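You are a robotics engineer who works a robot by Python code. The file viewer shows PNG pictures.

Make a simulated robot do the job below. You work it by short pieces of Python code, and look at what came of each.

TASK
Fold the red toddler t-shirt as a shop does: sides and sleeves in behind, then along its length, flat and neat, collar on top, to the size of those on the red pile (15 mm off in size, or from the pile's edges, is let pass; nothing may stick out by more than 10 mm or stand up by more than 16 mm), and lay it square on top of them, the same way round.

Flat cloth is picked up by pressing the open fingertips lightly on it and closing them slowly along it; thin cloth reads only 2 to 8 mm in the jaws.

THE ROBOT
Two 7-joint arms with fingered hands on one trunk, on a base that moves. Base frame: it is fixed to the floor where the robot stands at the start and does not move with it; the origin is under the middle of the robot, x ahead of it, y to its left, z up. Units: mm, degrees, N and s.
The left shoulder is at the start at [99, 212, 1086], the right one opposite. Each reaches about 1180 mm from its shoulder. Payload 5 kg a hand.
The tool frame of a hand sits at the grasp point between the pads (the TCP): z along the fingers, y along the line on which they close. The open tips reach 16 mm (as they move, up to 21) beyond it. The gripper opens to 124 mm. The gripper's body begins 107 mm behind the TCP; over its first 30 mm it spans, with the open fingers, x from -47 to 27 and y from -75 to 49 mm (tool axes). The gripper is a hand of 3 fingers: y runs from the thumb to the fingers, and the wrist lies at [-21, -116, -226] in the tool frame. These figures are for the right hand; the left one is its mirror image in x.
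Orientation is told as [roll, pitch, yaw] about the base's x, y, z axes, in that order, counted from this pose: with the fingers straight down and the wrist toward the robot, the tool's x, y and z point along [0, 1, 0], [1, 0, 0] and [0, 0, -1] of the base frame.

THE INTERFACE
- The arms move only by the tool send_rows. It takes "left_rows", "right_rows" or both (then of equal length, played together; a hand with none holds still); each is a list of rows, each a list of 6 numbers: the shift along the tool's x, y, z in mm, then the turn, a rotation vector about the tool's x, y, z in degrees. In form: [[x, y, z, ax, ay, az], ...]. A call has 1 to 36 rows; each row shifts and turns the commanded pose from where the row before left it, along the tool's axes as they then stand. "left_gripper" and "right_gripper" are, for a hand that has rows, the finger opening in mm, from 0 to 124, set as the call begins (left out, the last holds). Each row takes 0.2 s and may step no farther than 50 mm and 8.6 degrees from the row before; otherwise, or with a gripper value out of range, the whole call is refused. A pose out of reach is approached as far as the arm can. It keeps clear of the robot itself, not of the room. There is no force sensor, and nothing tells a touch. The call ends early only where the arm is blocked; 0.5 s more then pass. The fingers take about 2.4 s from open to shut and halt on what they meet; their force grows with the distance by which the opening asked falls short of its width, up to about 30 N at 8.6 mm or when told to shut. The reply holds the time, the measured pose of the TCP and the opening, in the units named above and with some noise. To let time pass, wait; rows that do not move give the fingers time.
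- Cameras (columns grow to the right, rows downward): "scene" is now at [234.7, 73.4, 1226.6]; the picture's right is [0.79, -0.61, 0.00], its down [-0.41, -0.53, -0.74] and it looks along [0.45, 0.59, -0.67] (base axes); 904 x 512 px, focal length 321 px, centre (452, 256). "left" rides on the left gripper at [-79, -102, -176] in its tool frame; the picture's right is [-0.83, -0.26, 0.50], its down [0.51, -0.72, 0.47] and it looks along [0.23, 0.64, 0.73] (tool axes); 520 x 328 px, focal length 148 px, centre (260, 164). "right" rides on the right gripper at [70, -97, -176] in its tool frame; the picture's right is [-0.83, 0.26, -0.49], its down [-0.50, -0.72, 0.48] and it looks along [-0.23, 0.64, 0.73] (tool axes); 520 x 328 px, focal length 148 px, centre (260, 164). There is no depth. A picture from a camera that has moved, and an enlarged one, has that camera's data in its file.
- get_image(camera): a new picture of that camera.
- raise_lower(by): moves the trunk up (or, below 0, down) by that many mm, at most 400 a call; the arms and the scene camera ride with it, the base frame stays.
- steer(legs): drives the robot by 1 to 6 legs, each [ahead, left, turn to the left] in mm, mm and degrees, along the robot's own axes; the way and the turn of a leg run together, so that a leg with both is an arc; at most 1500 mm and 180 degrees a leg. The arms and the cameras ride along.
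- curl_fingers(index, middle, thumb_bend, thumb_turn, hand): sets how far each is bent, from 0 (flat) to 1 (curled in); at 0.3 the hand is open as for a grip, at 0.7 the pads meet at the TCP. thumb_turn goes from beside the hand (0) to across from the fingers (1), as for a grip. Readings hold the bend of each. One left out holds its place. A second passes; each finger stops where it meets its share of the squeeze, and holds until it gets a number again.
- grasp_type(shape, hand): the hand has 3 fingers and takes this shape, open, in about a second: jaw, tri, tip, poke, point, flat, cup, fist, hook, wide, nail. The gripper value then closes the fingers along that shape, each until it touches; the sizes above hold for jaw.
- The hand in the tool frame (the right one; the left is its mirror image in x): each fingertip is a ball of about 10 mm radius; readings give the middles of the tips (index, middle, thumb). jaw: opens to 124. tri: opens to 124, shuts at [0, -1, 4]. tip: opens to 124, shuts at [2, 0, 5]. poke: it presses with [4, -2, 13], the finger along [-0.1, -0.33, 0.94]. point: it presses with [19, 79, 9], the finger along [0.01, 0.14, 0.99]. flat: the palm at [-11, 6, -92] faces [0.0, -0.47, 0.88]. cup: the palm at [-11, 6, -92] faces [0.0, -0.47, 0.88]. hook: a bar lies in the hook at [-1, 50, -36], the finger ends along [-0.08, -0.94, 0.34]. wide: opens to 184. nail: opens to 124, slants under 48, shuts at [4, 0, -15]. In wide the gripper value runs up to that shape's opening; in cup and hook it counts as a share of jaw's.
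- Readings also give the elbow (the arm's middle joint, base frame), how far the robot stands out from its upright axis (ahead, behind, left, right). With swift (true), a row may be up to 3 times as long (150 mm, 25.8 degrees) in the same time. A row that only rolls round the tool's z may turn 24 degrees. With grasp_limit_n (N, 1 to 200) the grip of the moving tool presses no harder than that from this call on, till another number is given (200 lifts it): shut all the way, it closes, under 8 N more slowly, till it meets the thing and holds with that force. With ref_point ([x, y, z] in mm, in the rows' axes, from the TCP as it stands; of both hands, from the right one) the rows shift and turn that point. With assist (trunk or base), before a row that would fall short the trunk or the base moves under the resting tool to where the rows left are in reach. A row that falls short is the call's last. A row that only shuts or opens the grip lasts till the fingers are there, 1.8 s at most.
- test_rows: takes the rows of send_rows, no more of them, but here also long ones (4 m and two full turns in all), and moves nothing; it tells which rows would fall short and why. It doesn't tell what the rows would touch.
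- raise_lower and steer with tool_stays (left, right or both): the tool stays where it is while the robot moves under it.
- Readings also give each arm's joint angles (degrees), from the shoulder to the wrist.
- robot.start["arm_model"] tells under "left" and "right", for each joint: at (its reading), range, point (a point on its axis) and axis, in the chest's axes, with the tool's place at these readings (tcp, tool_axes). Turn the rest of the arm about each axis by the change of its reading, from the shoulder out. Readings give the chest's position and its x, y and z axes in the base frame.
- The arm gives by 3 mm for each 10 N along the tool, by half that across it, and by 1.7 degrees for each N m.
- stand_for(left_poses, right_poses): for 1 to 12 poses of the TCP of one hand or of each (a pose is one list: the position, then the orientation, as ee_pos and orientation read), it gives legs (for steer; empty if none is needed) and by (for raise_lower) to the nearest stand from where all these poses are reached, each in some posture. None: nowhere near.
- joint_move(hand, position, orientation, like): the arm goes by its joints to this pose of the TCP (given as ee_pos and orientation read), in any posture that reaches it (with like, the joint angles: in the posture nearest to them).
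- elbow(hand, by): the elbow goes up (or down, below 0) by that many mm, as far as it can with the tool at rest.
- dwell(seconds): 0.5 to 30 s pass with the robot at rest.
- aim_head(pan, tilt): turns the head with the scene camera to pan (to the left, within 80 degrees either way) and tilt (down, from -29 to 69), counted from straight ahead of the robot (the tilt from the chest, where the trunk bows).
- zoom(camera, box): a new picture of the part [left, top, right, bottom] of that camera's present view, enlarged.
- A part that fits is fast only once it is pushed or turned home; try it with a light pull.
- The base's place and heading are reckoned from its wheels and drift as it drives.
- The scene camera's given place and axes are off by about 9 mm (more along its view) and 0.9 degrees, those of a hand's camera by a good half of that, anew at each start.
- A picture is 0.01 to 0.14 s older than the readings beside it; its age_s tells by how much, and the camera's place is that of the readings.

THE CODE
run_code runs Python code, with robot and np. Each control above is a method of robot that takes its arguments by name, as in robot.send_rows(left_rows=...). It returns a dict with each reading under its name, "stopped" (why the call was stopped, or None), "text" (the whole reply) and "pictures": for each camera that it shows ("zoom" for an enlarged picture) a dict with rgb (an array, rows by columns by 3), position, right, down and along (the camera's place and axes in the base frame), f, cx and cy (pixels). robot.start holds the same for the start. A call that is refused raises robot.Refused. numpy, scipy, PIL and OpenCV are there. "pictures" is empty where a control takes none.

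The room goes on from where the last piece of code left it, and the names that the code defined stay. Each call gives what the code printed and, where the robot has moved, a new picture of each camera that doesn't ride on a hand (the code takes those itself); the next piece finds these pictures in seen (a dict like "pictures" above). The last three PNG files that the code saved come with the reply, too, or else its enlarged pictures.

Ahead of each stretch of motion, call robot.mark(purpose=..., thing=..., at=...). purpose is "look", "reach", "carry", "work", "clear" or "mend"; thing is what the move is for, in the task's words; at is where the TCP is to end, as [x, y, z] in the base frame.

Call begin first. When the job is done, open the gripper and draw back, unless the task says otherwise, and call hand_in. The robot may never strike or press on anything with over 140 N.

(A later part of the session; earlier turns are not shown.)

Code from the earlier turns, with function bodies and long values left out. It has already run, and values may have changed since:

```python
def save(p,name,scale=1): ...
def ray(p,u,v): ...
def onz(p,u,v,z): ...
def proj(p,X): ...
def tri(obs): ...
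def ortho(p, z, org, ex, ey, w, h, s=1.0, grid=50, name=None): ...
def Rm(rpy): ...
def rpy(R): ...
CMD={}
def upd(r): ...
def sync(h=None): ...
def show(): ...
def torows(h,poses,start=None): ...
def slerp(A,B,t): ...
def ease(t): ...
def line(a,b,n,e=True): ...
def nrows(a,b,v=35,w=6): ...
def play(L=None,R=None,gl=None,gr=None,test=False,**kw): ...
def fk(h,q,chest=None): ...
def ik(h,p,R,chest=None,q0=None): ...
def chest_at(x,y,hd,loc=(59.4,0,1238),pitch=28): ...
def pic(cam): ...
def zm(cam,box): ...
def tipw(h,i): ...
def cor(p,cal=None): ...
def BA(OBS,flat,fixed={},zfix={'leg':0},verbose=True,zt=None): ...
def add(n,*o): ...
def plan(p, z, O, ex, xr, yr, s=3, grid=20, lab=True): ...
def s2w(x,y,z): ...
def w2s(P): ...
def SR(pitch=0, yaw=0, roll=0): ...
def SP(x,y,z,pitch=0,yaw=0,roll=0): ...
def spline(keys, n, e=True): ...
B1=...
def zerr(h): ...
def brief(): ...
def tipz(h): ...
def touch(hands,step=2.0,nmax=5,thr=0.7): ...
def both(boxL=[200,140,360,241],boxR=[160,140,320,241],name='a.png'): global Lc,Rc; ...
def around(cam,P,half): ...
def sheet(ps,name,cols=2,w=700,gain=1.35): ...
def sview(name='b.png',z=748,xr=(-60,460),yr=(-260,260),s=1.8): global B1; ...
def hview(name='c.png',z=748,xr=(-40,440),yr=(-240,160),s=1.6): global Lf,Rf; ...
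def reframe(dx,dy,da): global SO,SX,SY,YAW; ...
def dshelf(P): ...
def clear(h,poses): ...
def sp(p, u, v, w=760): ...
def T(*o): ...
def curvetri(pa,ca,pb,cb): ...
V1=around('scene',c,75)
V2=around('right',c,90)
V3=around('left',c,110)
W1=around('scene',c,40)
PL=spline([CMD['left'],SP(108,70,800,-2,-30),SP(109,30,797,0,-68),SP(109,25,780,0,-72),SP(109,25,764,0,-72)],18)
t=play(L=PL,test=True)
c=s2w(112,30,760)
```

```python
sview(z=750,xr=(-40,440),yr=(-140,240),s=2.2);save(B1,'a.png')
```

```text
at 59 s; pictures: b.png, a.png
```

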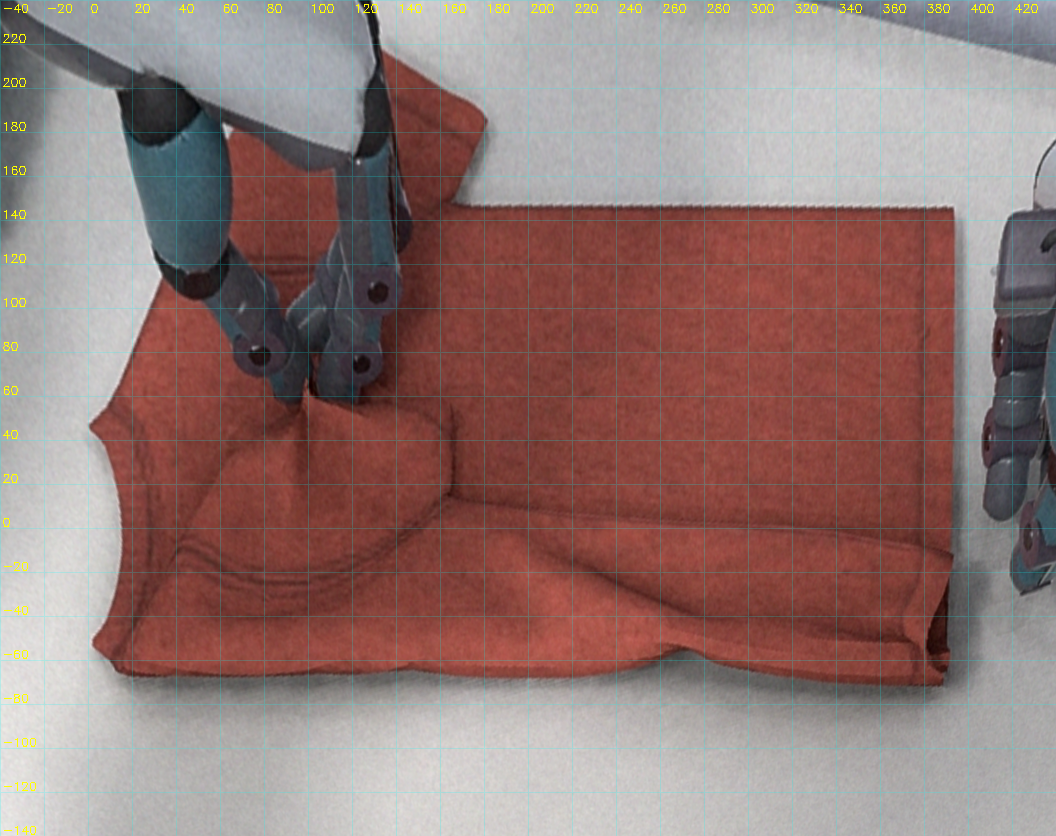

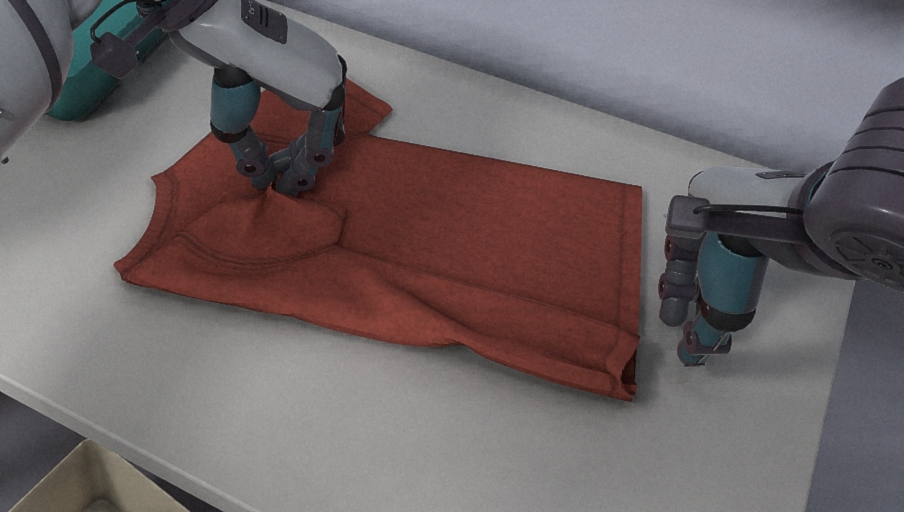

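```python
robot.mark(purpose='mend',thing='near fold of the red toddler t-shirt',at=s2w(104,-35,838).round().tolist())
PL=spline([CMD['left'],SP(102,38,798,0,-72),SP(104,-5,830,0,-72),SP(104,-35,838,0,-72)],11)
t=play(L=PL,test=True)
if 'fall short' not in t['text']:
    play(L=PL);brief();sview(z=750,xr=(-40,440),yr=(-140,240),s=2.2)
    sheet([B1,around('right',s2w(130,-50,790),150)],'a.png',w=760,gain=1.5)
```

```text
every row is in reach
left fingertips at the last pose, as now bent (base frame): [[679.0, 583.0, 833.0], [688.0, 605.0, 836.0], [670.0, 601.0, 836.0]]
left cmd [104. -35. 838.] err [0.5 0.3 0.5] ori [ 0.3 -0.1  0.1] w 1.7 tips [[-9.0, 10.3, 4.7], [14.4, 5.2, 2.1], [0.0, -7.5, 2.4]]
right cmd [418. -12. 772.] err [ 0.7 -1.9  0.6] ori [-0.2  0.3 -0.1] w 13.7 tips [[9.0, 16.7, 5.7], [-14.9, 17.6, 4.6], [-0.3, -18.0, 4.0]]
at 62 s; pictures: scene, b.png, a.png
```

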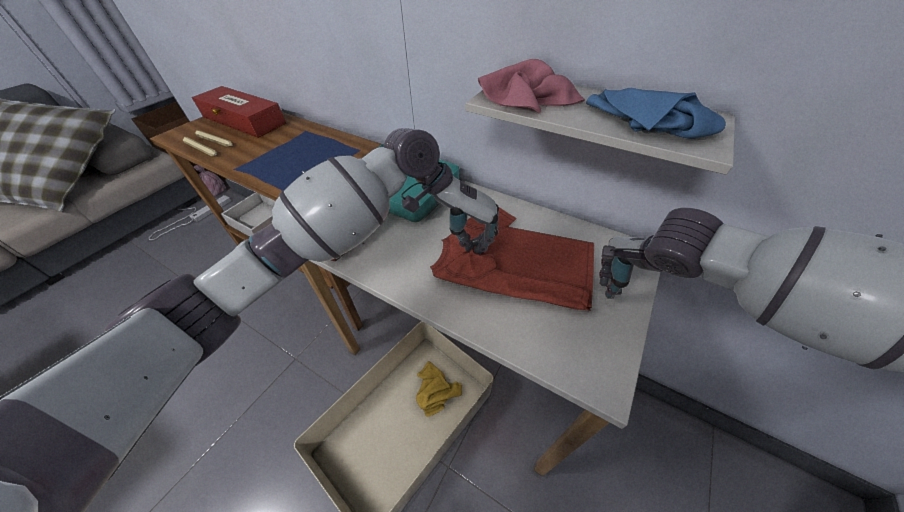

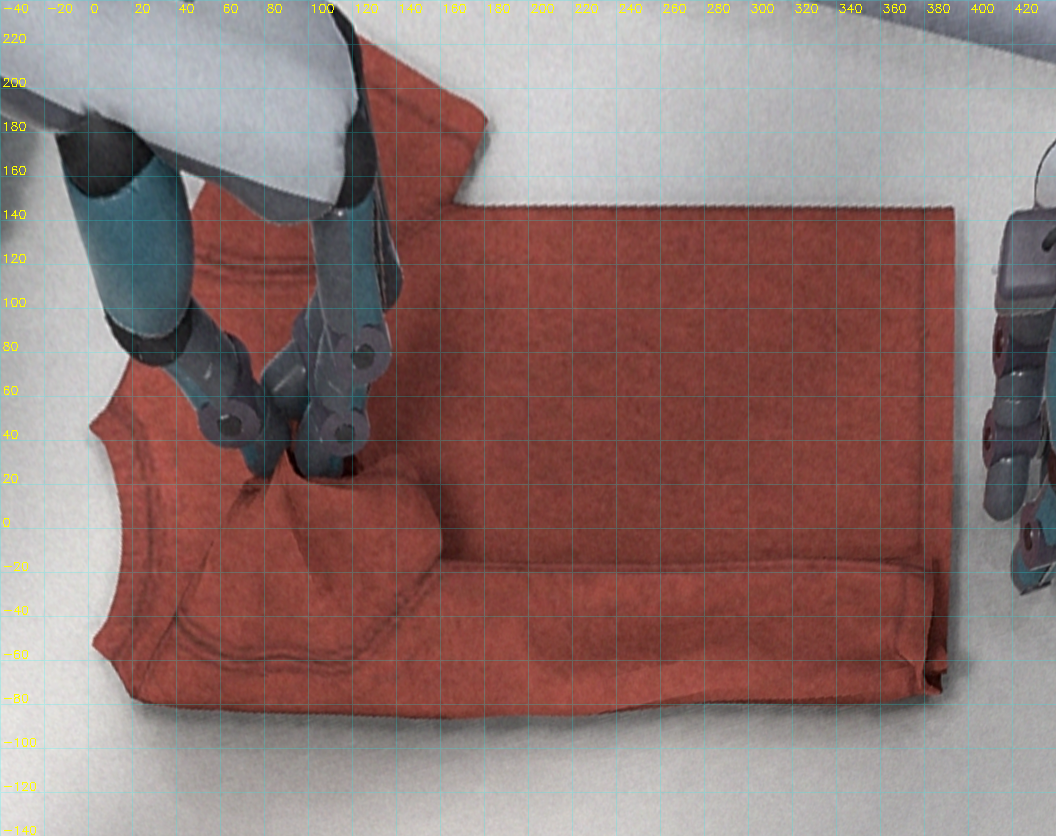

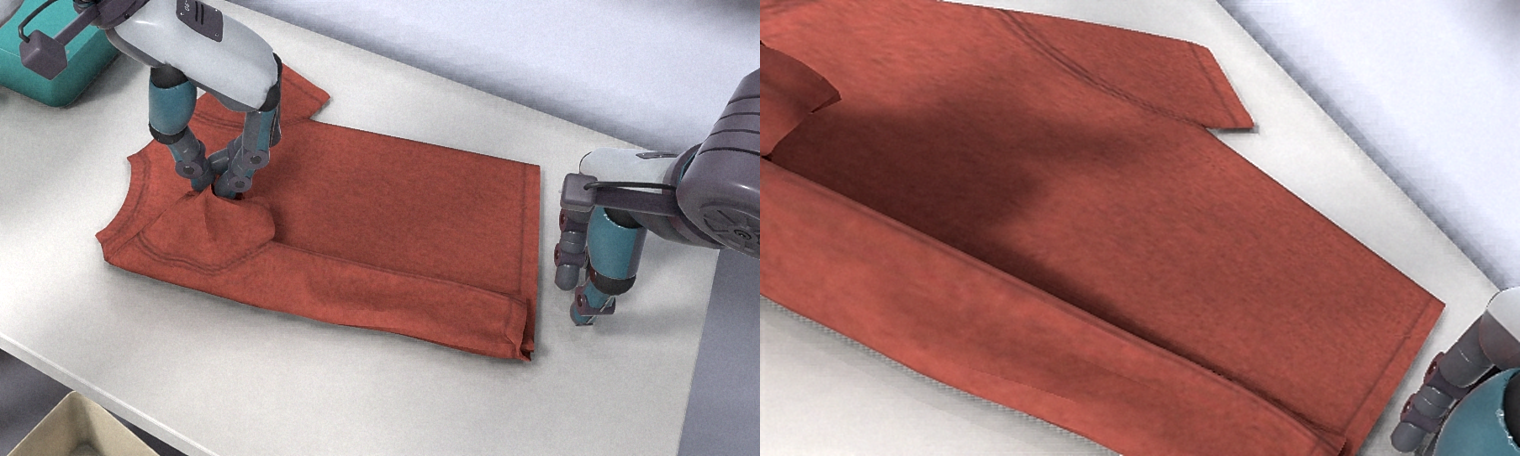

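```python
robot.mark(purpose='work',thing='lay down the near sleeve of the red toddler t-shirt',at=s2w(104,25,768).round().tolist())
PL=spline([CMD['left'],SP(105,-3,814,0,-72),SP(105,18,787,0,-72),SP(105,25,768,0,-72)],9)
play(L=PL);brief();sview(z=750,xr=(-40,440),yr=(-140,240),s=2.2)
c=s2w(112,25,760)
sheet([around('scene',c,50),around('right',c,75),around('left',c,85)],'a.png',w=760,gain=1.6)
```

```text
left cmd [105.  25. 768.] err [ 0.7 -0.2 -0.4] ori [ 0.  -0.1  0.1] w 1.7 tips [[-9.0, 10.3, 4.7], [14.4, 5.2, 2.1], [0.0, -7.5, 2.4]]
right cmd [418. -12. 772.] err [ 0.7 -1.6  0.5] ori [-0.3  0.3 -0.1] w 13.7 tips [[9.0, 16.7, 5.7], [-14.9, 17.6, 4.6], [-0.3, -18.0, 4.0]]
at 64 s; pictures: scene, b.png, a.png
```

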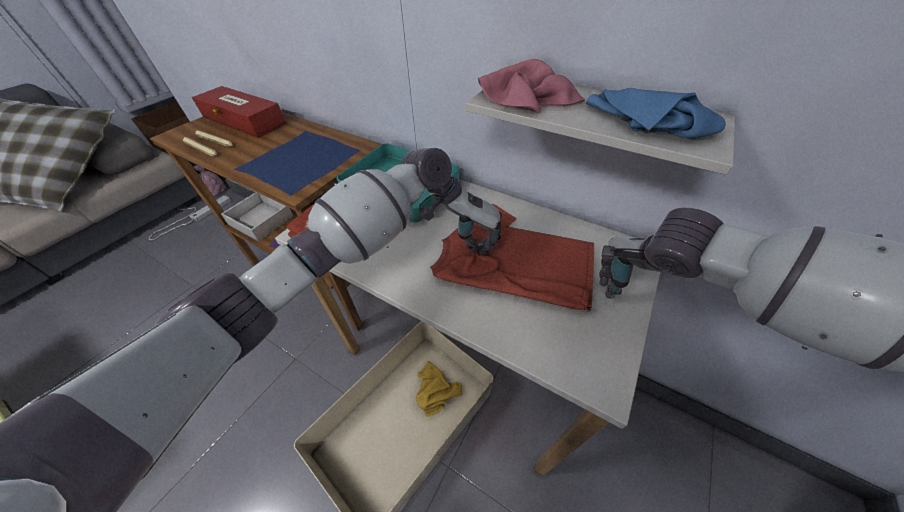

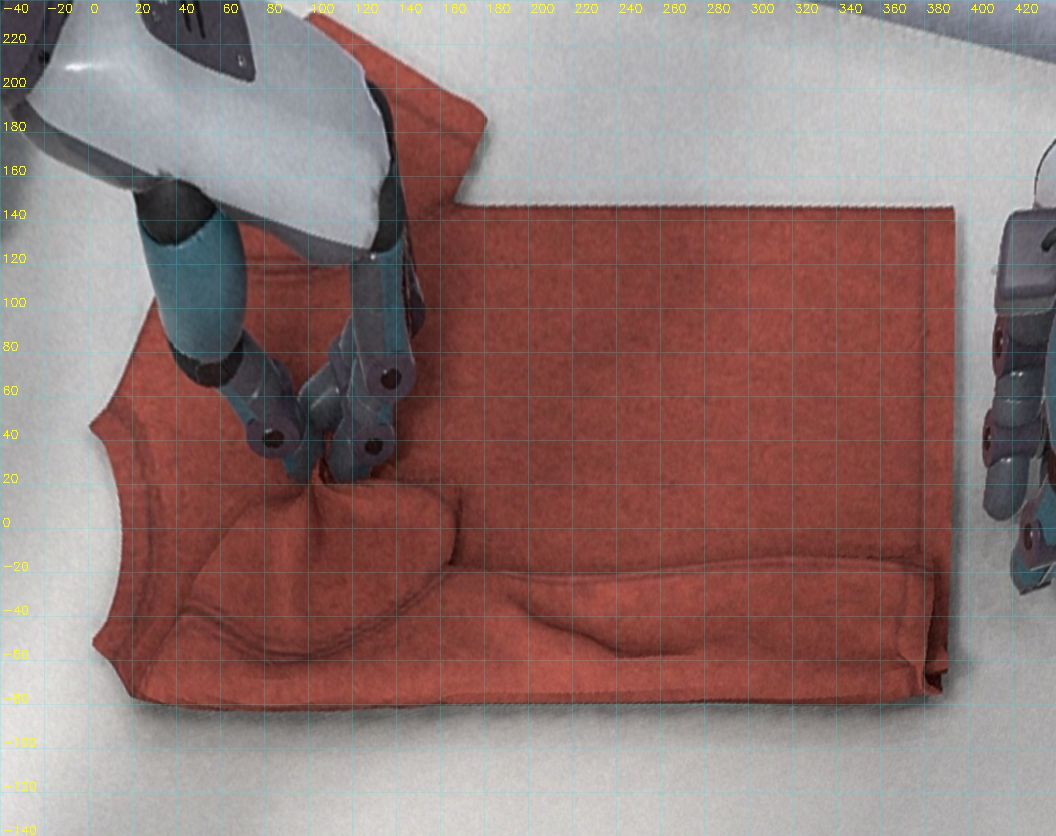

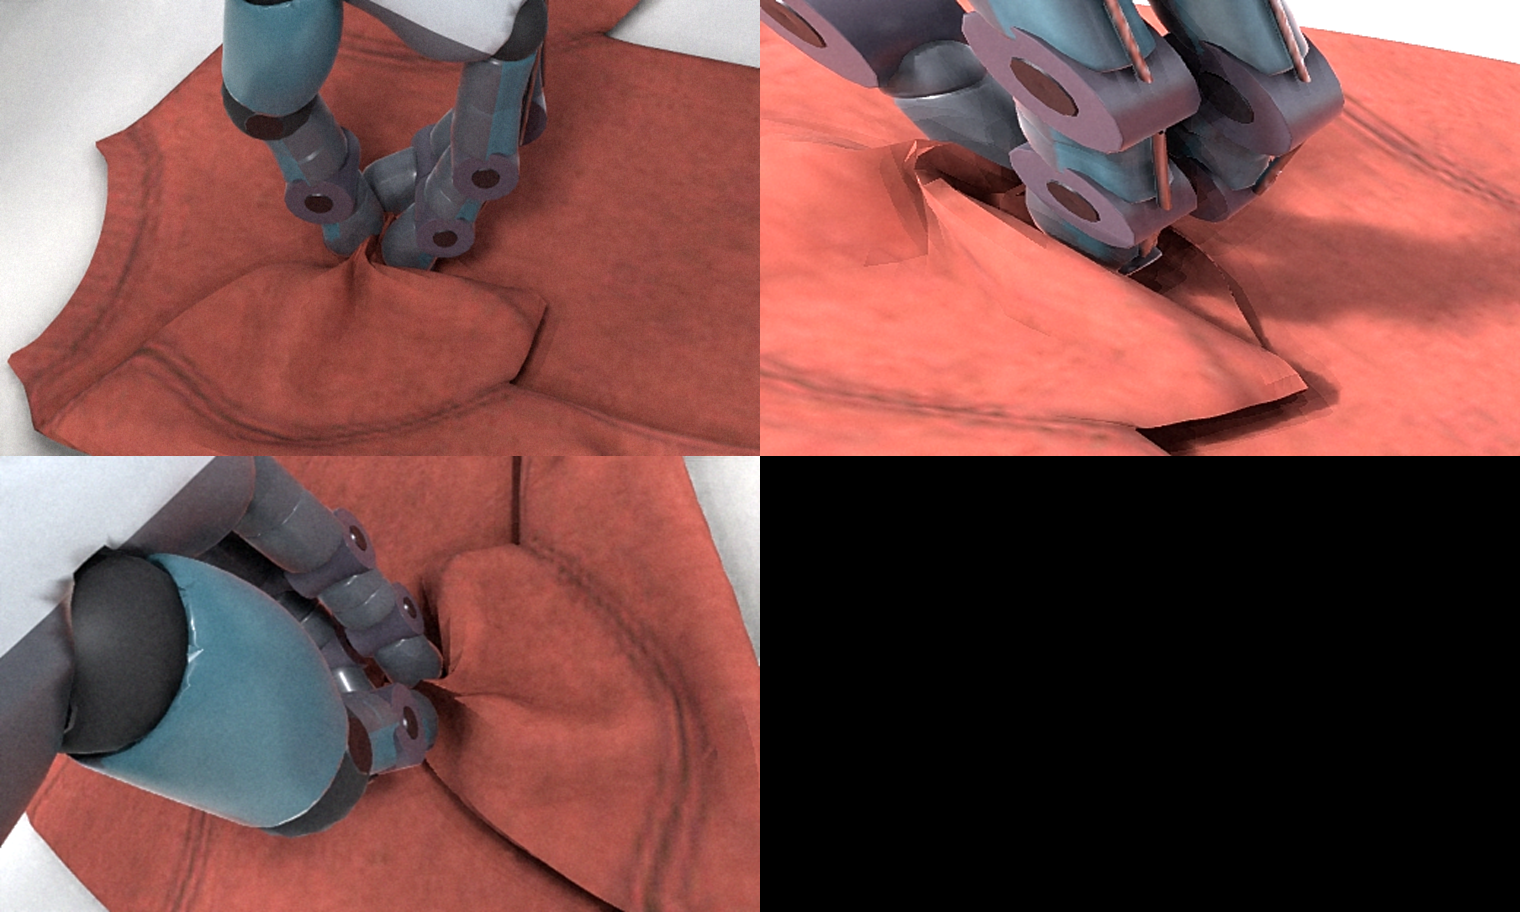

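```python
robot.mark(purpose='clear',thing='near sleeve of the red toddler t-shirt',at=s2w(100,105,800).round().tolist())
PL=[CMD['left']]+spline([CMD['left'],SP(100,50,766,0,-72),SP(97,75,772,0,-68),SP(100,105,800,0,-50)],10)
play(L=PL,gl=14);brief();sview(z=750,xr=(-40,440),yr=(-140,240),s=2.2)
c=s2w(112,25,760)
V1,V2,V3=around('scene',c,50),around('right',c,75),around('left',c,85)
sheet([V1,V2,V3],'a.png',w=760,gain=1.6)
```

```text
left cmd [100. 105. 800.] err [0.5 0.5 0.6] ori [-0.1 -0.1  0.3] w 15.4 tips [[-8.7, 17.4, 5.3], [16.9, 16.6, 5.7], [0.3, -17.9, 2.4]]
right cmd [418. -12. 772.] err [ 0.8 -1.7  0.5] ori [-0.2  0.3 -0.1] w 13.7 tips [[9.0, 16.7, 5.7], [-14.9, 17.6, 4.6], [-0.3, -18.0, 4.0]]
at 67 s; pictures: scene, b.png, a.png
```

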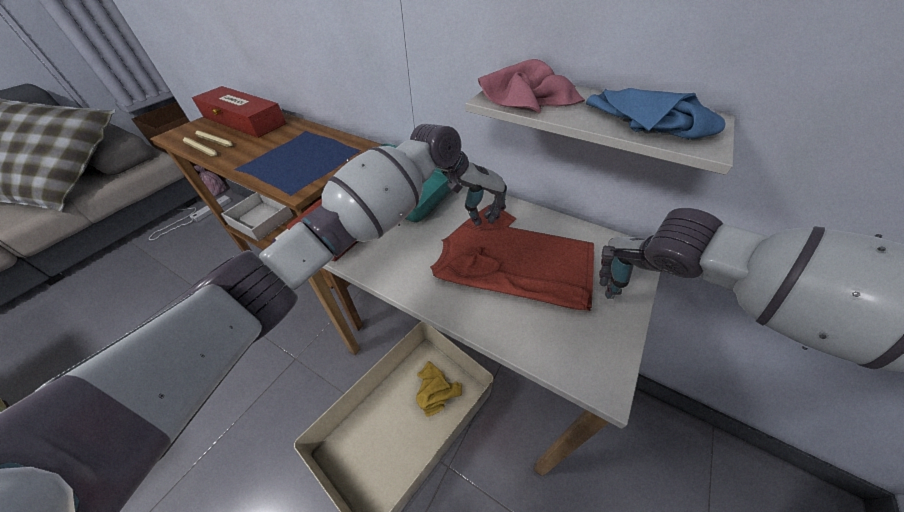

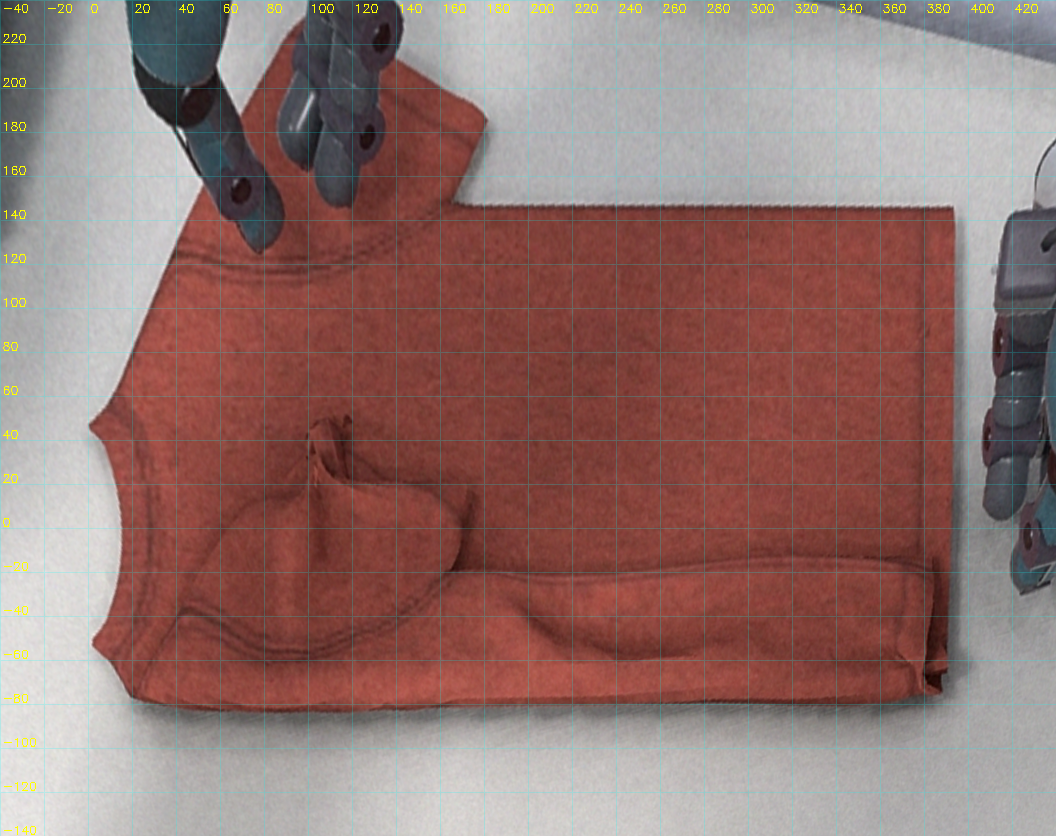

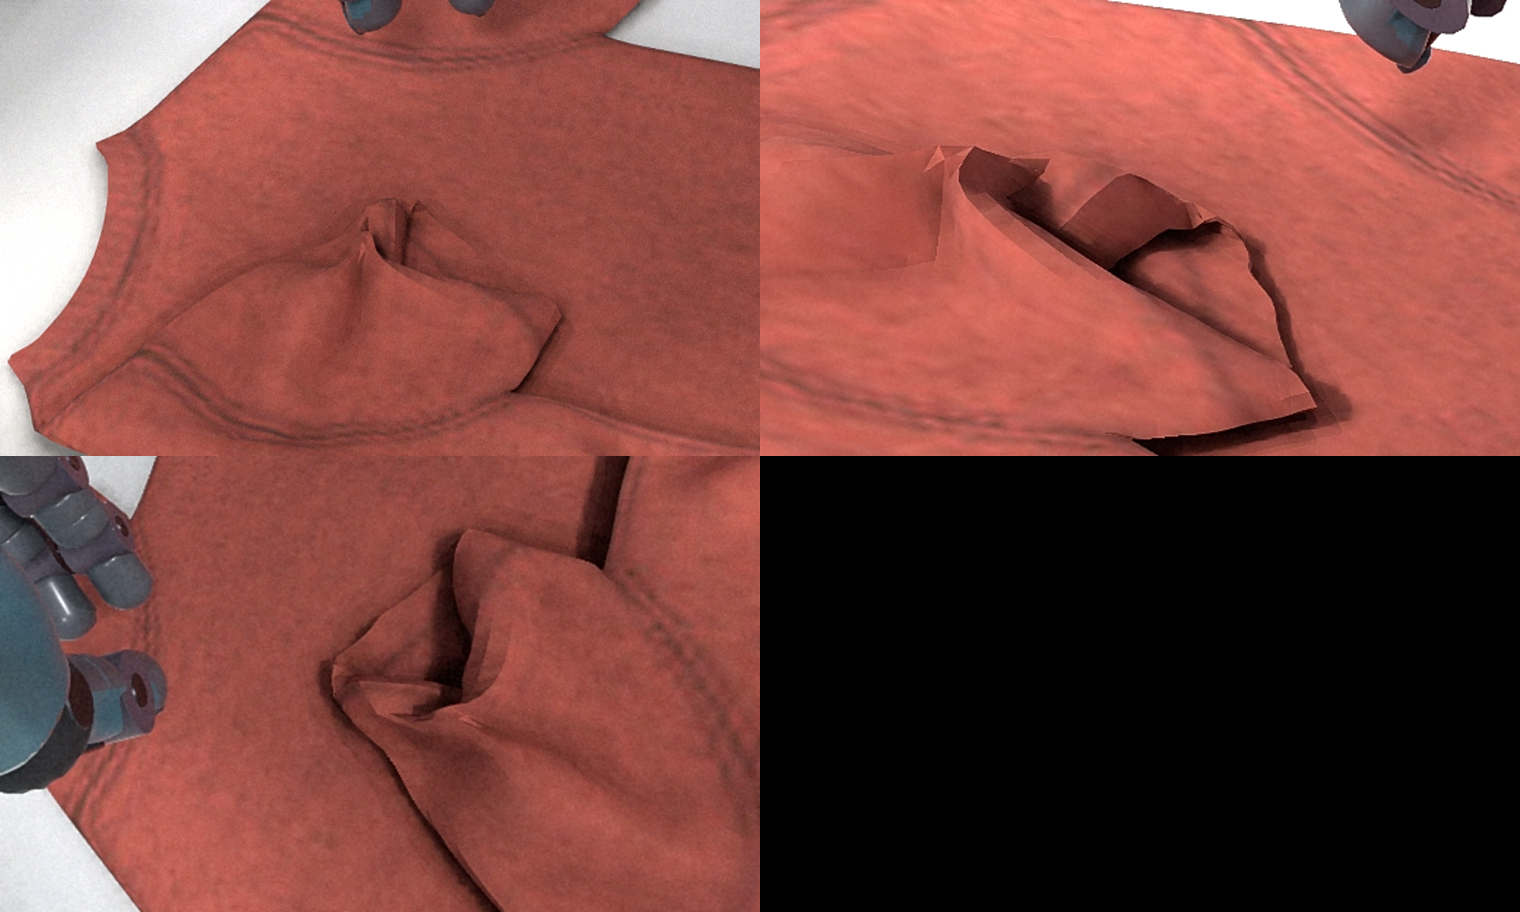

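```python
print('peak',T(sp(V1,364,228),sp(V2,212,148),sp(V3,425,259)))
print('ridge front',T(sp(V1,392,199),sp(V2,372,174),sp(V3,358,227)))
print('tip',T(sp(V1,414,203),sp(V2,458,220),sp(V3,333,208)))
print('low',T(sp(V1,560,312),sp(V2,556,406),sp(V3,466,73)))
print('pit',T(sp(V1,514,391),sp(V2,375,437),sp(V3,603,113)))
c=s2w(112,35,757)
sheet([around('left',c,43),around('right',c,43)],'a.png',w=760,gain=1.7)
sheet([around('right',s2w(280,-45,755),130),around('scene',s2w(290,-45,755),75)],'b.png',w=760,gain=1.5)
```

```text
peak (array([106. ,  10.2, 775.6]), array([1. , 0.6, 1.5]))
ridge front (array([111.2,  32.3, 767.9]), array([0.5, 2.4, 2.9]))
tip (array([116.8,  43.5, 756.7]), array([0.4, 2. , 2.4]))
low (array([172.9,  12.3, 754. ]), array([1.6, 0.8, 2.2]))
pit (array([164.4, -23.9, 755.7]), array([1.7, 2.1, 2.8]))
at 67 s; pictures: a.png, b.png
```

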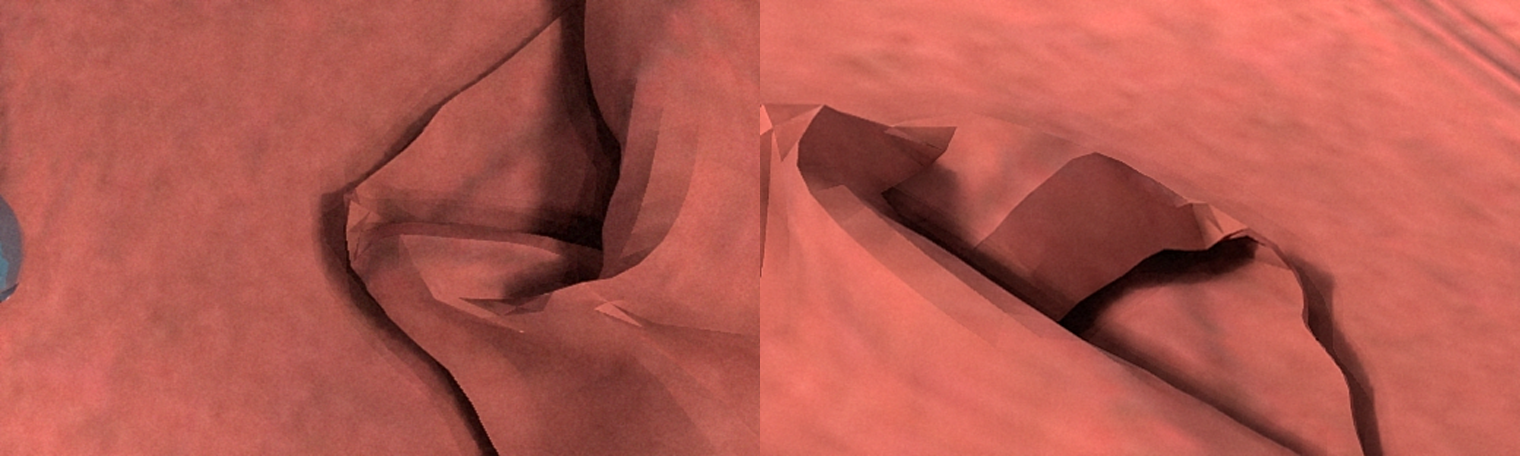

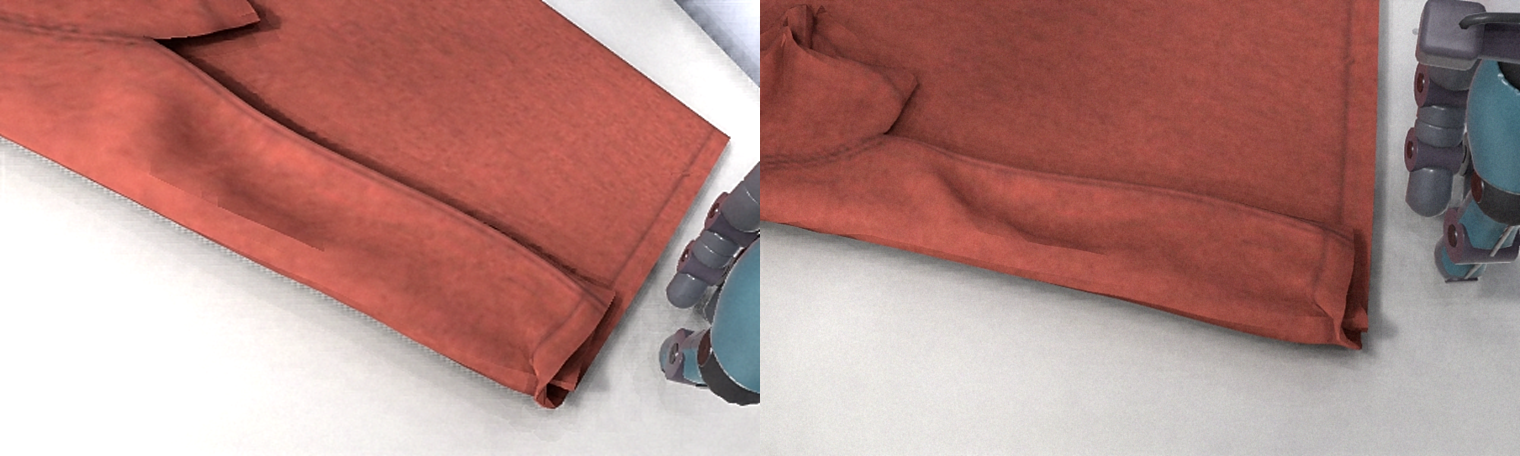

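```python
robot.mark(purpose='mend',thing='hump in the near sleeve of the red toddler t-shirt',at=s2w(107,18,760).round().tolist())
PL=spline([CMD['left'],SP(102,40,808,0,-25),SP(104,2,800,0,-5),SP(105,8,778,0,0),SP(107,18,763,0,0)],16)
t=play(L=PL,test=True)
if 'fall short' not in t['text']:
    play(L=PL,gl=4);brief()
    print(touch(['left'],2.5,3,1.2));brief()
    c=s2w(112,20,757)
    sheet([around('scene',c,50),around('right',c,75),around('left',c,85)],'a.png',w=760,gain=1.6)
```

```text
every row is in reach
left fingertips at the last pose, as now bent (base frame): [[739.0, 627.0, 758.0], [725.0, 648.0, 758.0], [706.0, 614.0, 760.0]]
left cmd [107.  18. 763.] err [ 0.1  0.2 -0.1] ori [-0.1  0.   0.1] w 5.1 tips [[-7.9, 8.8, 3.5], [16.0, 10.6, 3.3], [-0.2, -8.1, 2.3]]
right cmd [418. -12. 772.] err [ 0.9 -1.4  0.2] ori [-0.2  0.3 -0.1] w 13.7 tips [[9.0, 16.7, 5.7], [-14.9, 17.6, 4.6], [-0.3, -18.0, 4.0]]
left z 760.5 give -0.53 [[-8.5, 9.6, 4.8], [16.0, 10.6, 3.3], [0.1, -9.4, 2.6]]
left z 758.0 give 0.07 [[-7.6, 8.9, 4.7], [15.7, 8.5, 4.9], [0.1, -9.4, 2.6]]
left z 755.5 give 1.57 [[-7.6, 8.9, 4.7], [15.7, 8.5, 4.9], [0.1, -9.4, 2.6]]
{'left': True}
left cmd [107.   18.  755.5] err [-0.1  0.1  2.5] ori [-0.1 -0.1  0.1] w 1.7 tips [[-7.6, 8.9, 4.7], [15.7, 8.5, 4.9], [0.1, -9.4, 2.6]]
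right cmd [418. -12. 772.] err [ 0.9 -1.6  0.5] ori [-0.2  0.3 -0.1] w 13.7 tips [[9.0, 16.7, 5.7], [-14.9, 17.6, 4.6], [-0.3, -18.0, 4.0]]
at 73 s; pictures: scene, a.png
```

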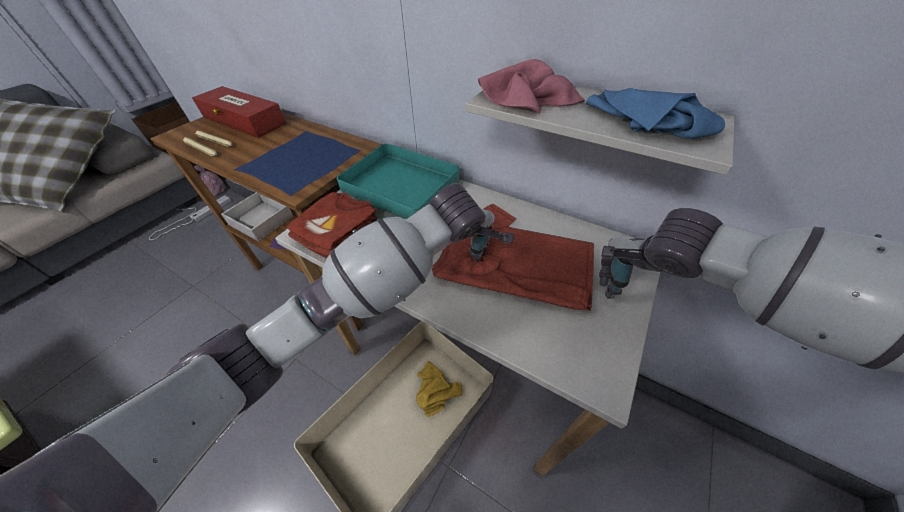

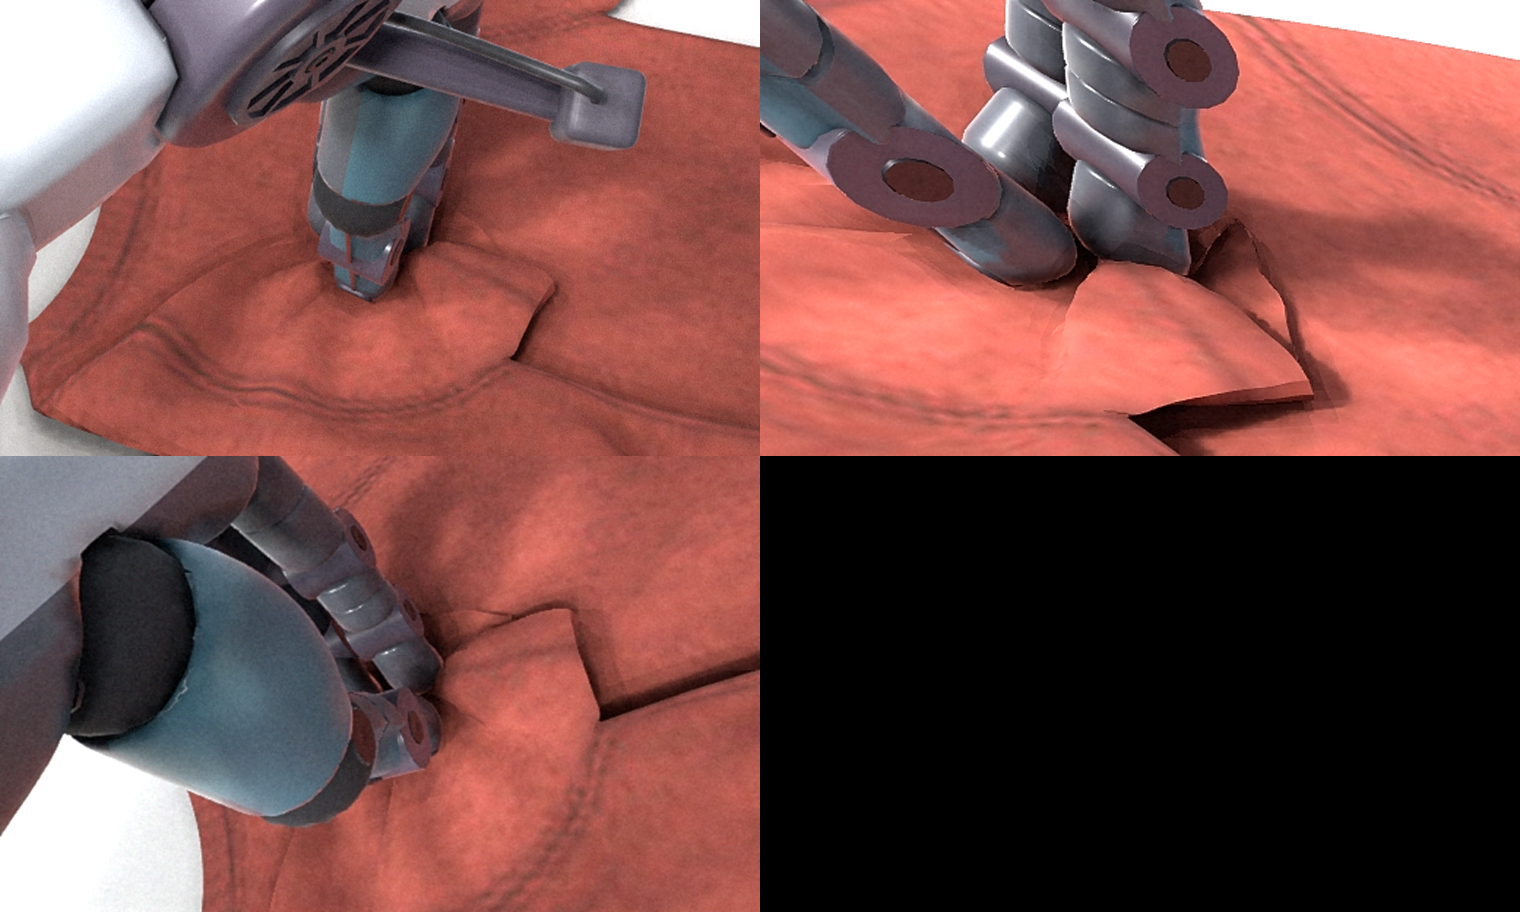

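```python
robot.mark(purpose='reach',thing='far sleeve of the red toddler t-shirt',at=s2w(106,208,770).round().tolist())
PL=spline([CMD['left'],SP(107,20,782),SP(107,60,797),SP(106,150,785),SP(106,208,770)],14)
print(clear('left',PL))
t=play(L=PL,test=True)
if 'fall short' not in t['text']:
    play(L=PL[:3]);play(L=PL[3:],gl=38);brief();show()
    c=s2w(112,20,757);c2=s2w(106,215,750)
    V1,V2=around('scene',c,50),around('right',c,75)
    sheet([V1,V2,around('left',c2,70),around('right',c2,50)],'a.png',w=760,gain=1.6);sview(z=749,xr=(-40,440),yr=(-140,280),s=2.0)
```

```text
(6, 85)
every row is in reach
left fingertips at the last pose, as now bent (base frame): [[886.0, 734.0, 765.0], [873.0, 754.0, 766.0], [866.0, 730.0, 767.0]]
left cmd [106. 208. 770.] err [ 0.2 -0.   0.1] ori [-0.2  0.2  0.1] w 39.5 tips [[-8.1, 28.4, 5.6], [15.8, 27.5, 4.1], [-0.2, -29.9, 2.9]]
right cmd [418. -12. 772.] err [ 0.8 -1.  -0.1] ori [-0.3  0.3 -0.1] w 13.7 tips [[9.0, 16.7, 5.7], [-14.9, 17.6, 4.6], [-0.3, -18.0, 4.0]]
left [874.5, 736.0, 770.1] [-0.2, 0.2, 35.5] w 39.5 err [ 0.1 -0.2  0.1] q [80.3, 13.5, -44.0, 61.9, 25.1, -64.4, 27.5] elb [338.9, 582.9, 963.1] tips [[-8.1, 28.4, 5.6], [15.8, 27.5, 4.1], [-0.2, -29.9, 2.9]]
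right [875.7, 353.2, 771.9] [-0.3, 6.3, 40.3] w 13.7 err [-0.4 -1.3 -0.1] q [95.2, 53.7, -88.3, 107.1, 43.8, -62.5, 64.4] elb [823.8, -152.0, 1110.0] tips [[9.0, 16.7, 5.7], [-14.9, 17.6, 4.6], [-0.3, -18.0, 4.0]]
t 76.5 stopped None base [179.2, 55.4, 39.9] chest [219.3, 92.6, 1239.4]
at 77 s; pictures: scene, a.png, b.png
```

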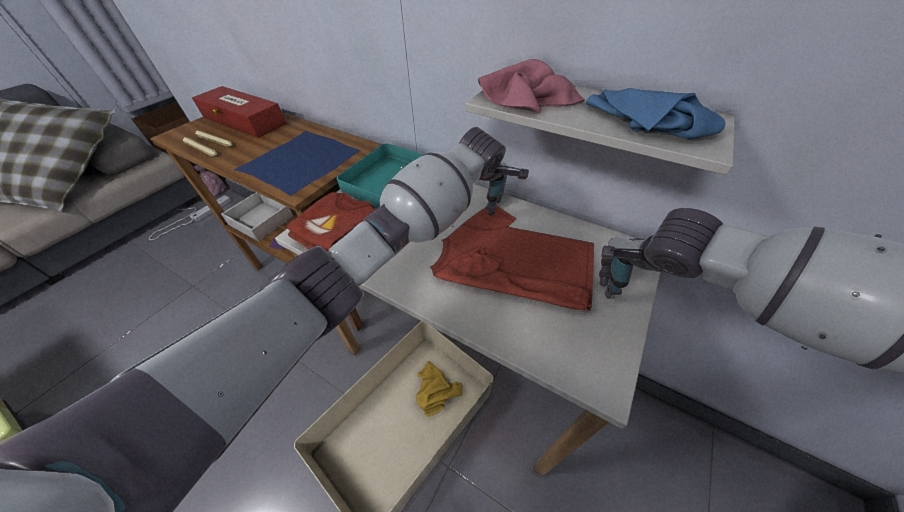

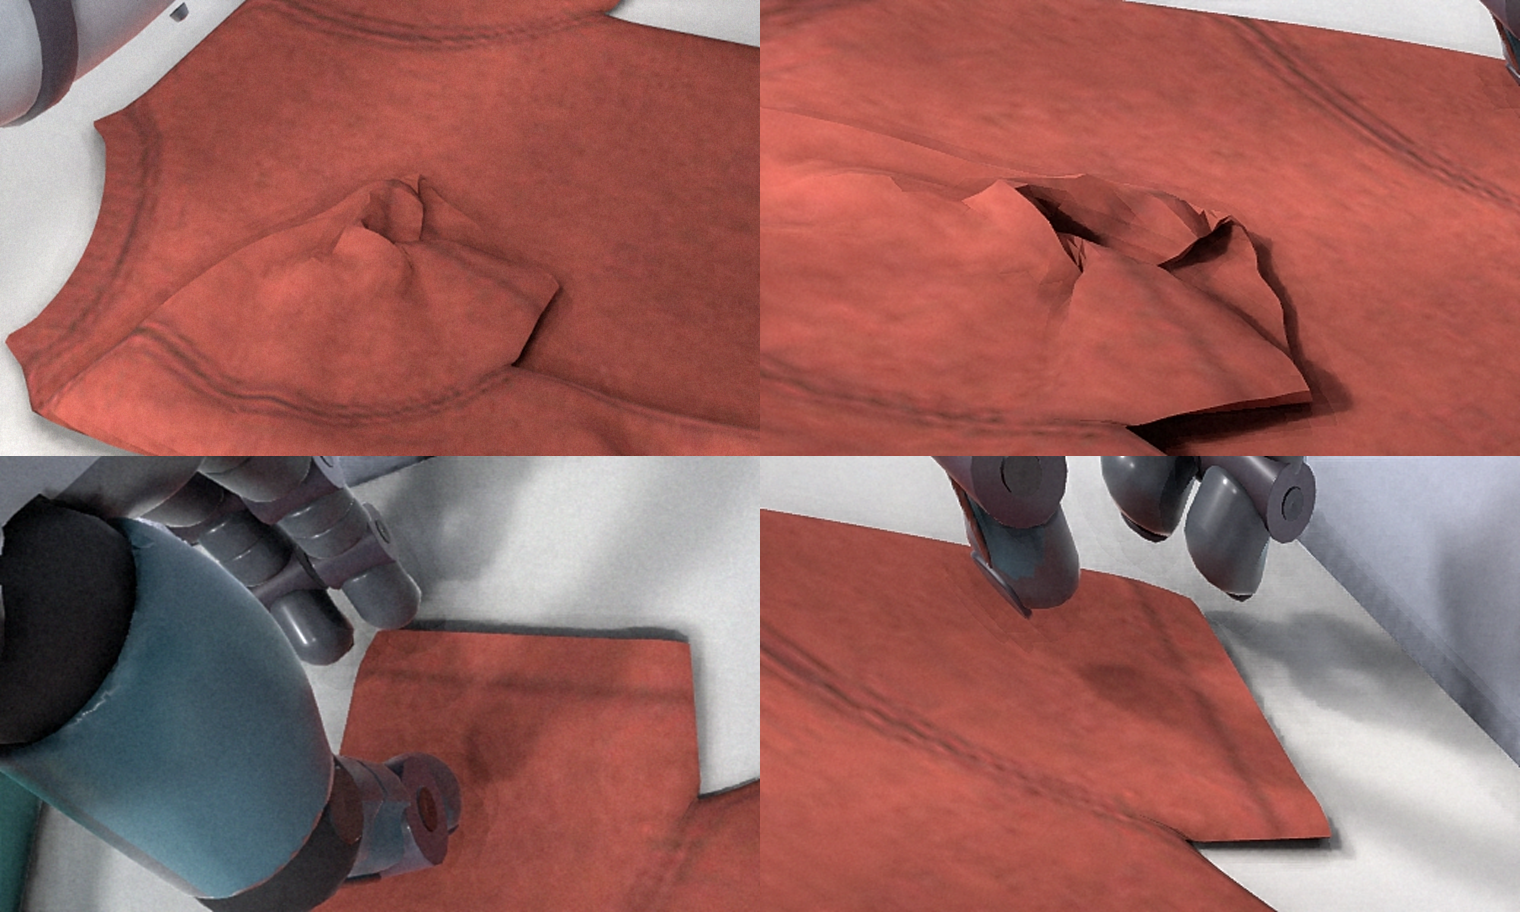

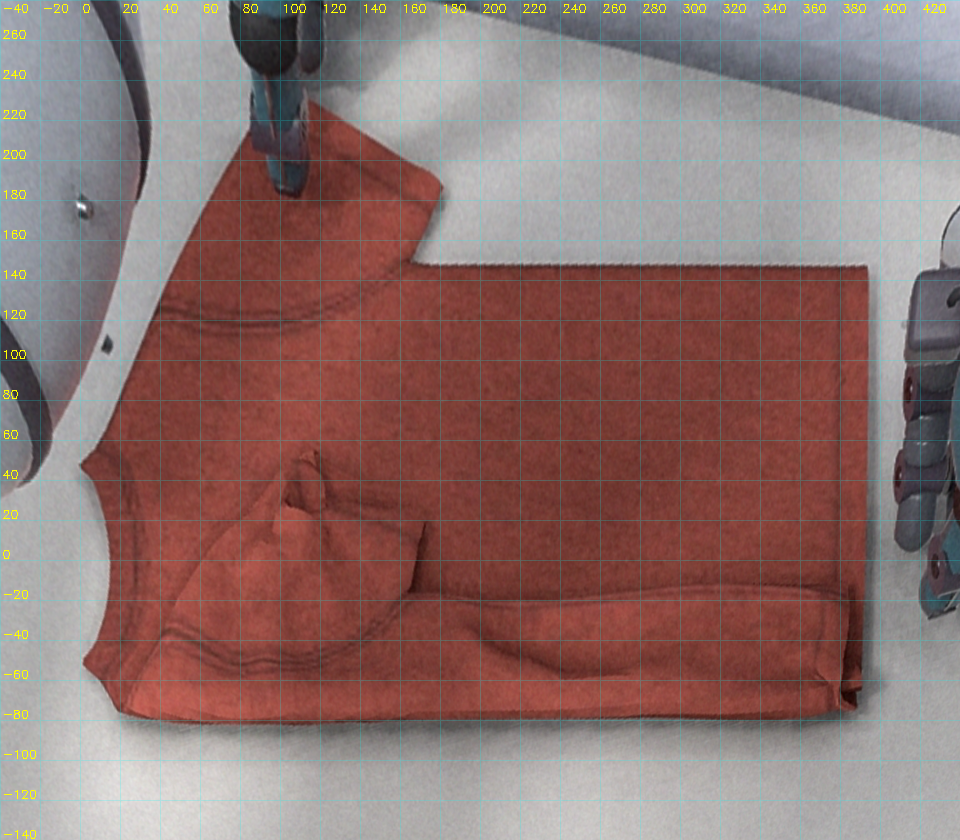

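```python
print('peak',T(sp(V1,355,226),sp(V2,243,181)))
print('tip',T(sp(V1,420,177),sp(V2,470,218)))
print('low',T(sp(V1,560,287),sp(V2,550,398)))
print('fold',T(sp(V1,421,240),sp(V2,405,268)))
V3=around('left',c2,70);V4=around('right',c2,50)
print('far tip',T(sp(V3,380,175),sp(V4,437,145)),[w2s(onz(q,u,v,749)) for q,u,v in (sp(V3,380,175),sp(V4,437,145))])
print('far low',T(sp(V3,690,188),sp(V4,571,380)),[w2s(onz(q,u,v,749)) for q,u,v in (sp(V3,690,188),sp(V4,571,380))])
print('idx',T(sp(V3,390,140),sp(V4,468,105)),w2s(tipw('left',0)))
print('mid',T(sp(V3,323,178),sp(V4,392,47)),w2s(tipw('left',1)))
```

```text
peak (array([103.6,  13.4, 764.6]), array([0.7, 0.7]))
tip (array([118.4,  48. , 756.4]), array([0.7, 0.7]))
low (array([173.8,  12.7, 757. ]), array([0.1, 0.1]))
fold (array([124.5,  23.8, 753.7]), array([0.9, 0.9]))
far tip (array([111.5, 230. , 754. ]), array([0.7, 0.7])) [array([109.9, 233.7, 749. ]), array([105.2, 237.3, 749. ])]
far low (array([185.9, 183.4, 752.8]), array([1.4, 1.4])) [array([186.8, 186. , 749. ]), array([182. , 187.2, 749. ])]
idx (array([124.3, 226.1, 772.1]), array([1.8, 1.8])) [114.3 236.3 764.4]
mid (array([101.1, 227.4, 770.5]), array([1.3, 1.3])) [ 90.4 235.4 765.8]
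at 77 s; pictures: 246_zoom.png, 248_zoom.png
```

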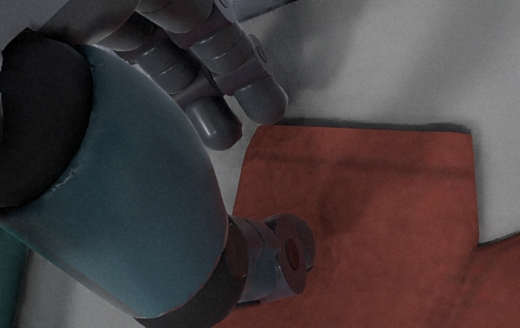

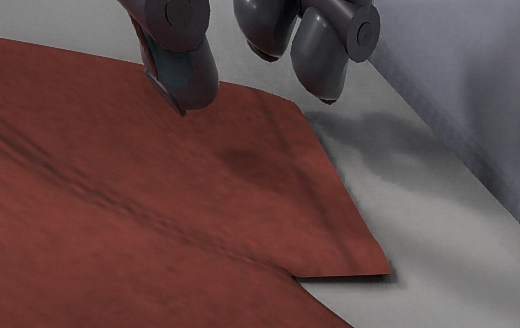

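```python
robot.mark(purpose='reach',thing='far sleeve of the red toddler t-shirt',at=s2w(105,212,755).round().tolist())
play(L=line(CMD['left'],SP(105,212,760,-1),3));brief()
print(touch(['left'],2,4,1.2));brief()
sheet([around('left',c2,70),around('right',c2,50)],'a.png',w=760,gain=1.6)
```

```text
left cmd [105. 212. 760.] err [-0.3  0.6  0.8] ori [ 0.1  0.  -0. ] w 39.5 tips [[-8.1, 28.4, 5.6], [15.8, 27.5, 4.1], [-0.2, -29.9, 2.9]]
right cmd [418. -12. 772.] err [ 0.9 -1.2 -0.1] ori [-0.3  0.3 -0.1] w 13.7 tips [[9.0, 16.7, 5.7], [-14.9, 17.6, 4.6], [-0.3, -18.0, 4.0]]
left z 758.0 give 0.1 [[-8.1, 28.4, 5.6], [15.8, 27.5, 4.1], [-0.2, -29.9, 2.9]]
left z 756.0 give 0.1 [[-8.1, 28.4, 5.6], [15.8, 27.5, 4.1], [-0.2, -29.9, 2.9]]
left z 754.0 give 1.6 [[-8.1, 28.4, 5.6], [15.8, 27.5, 4.1], [-0.2, -29.9, 2.9]]
{'left': True}
left cmd [105. 212. 754.] err [0.  0.5 2.4] ori [0.1 0.  0.1] w 38.8 tips [[-8.1, 28.4, 5.6], [15.8, 27.5, 4.1], [-0.2, -29.9, 2.9]]
right cmd [418. -12. 772.] err [ 0.8 -1.7  0.5] ori [-0.2  0.3 -0.1] w 13.7 tips [[9.0, 16.7, 5.7], [-14.9, 17.6, 4.6], [-0.3, -18.0, 4.0]]
at 79 s; pictures: scene, a.png
```

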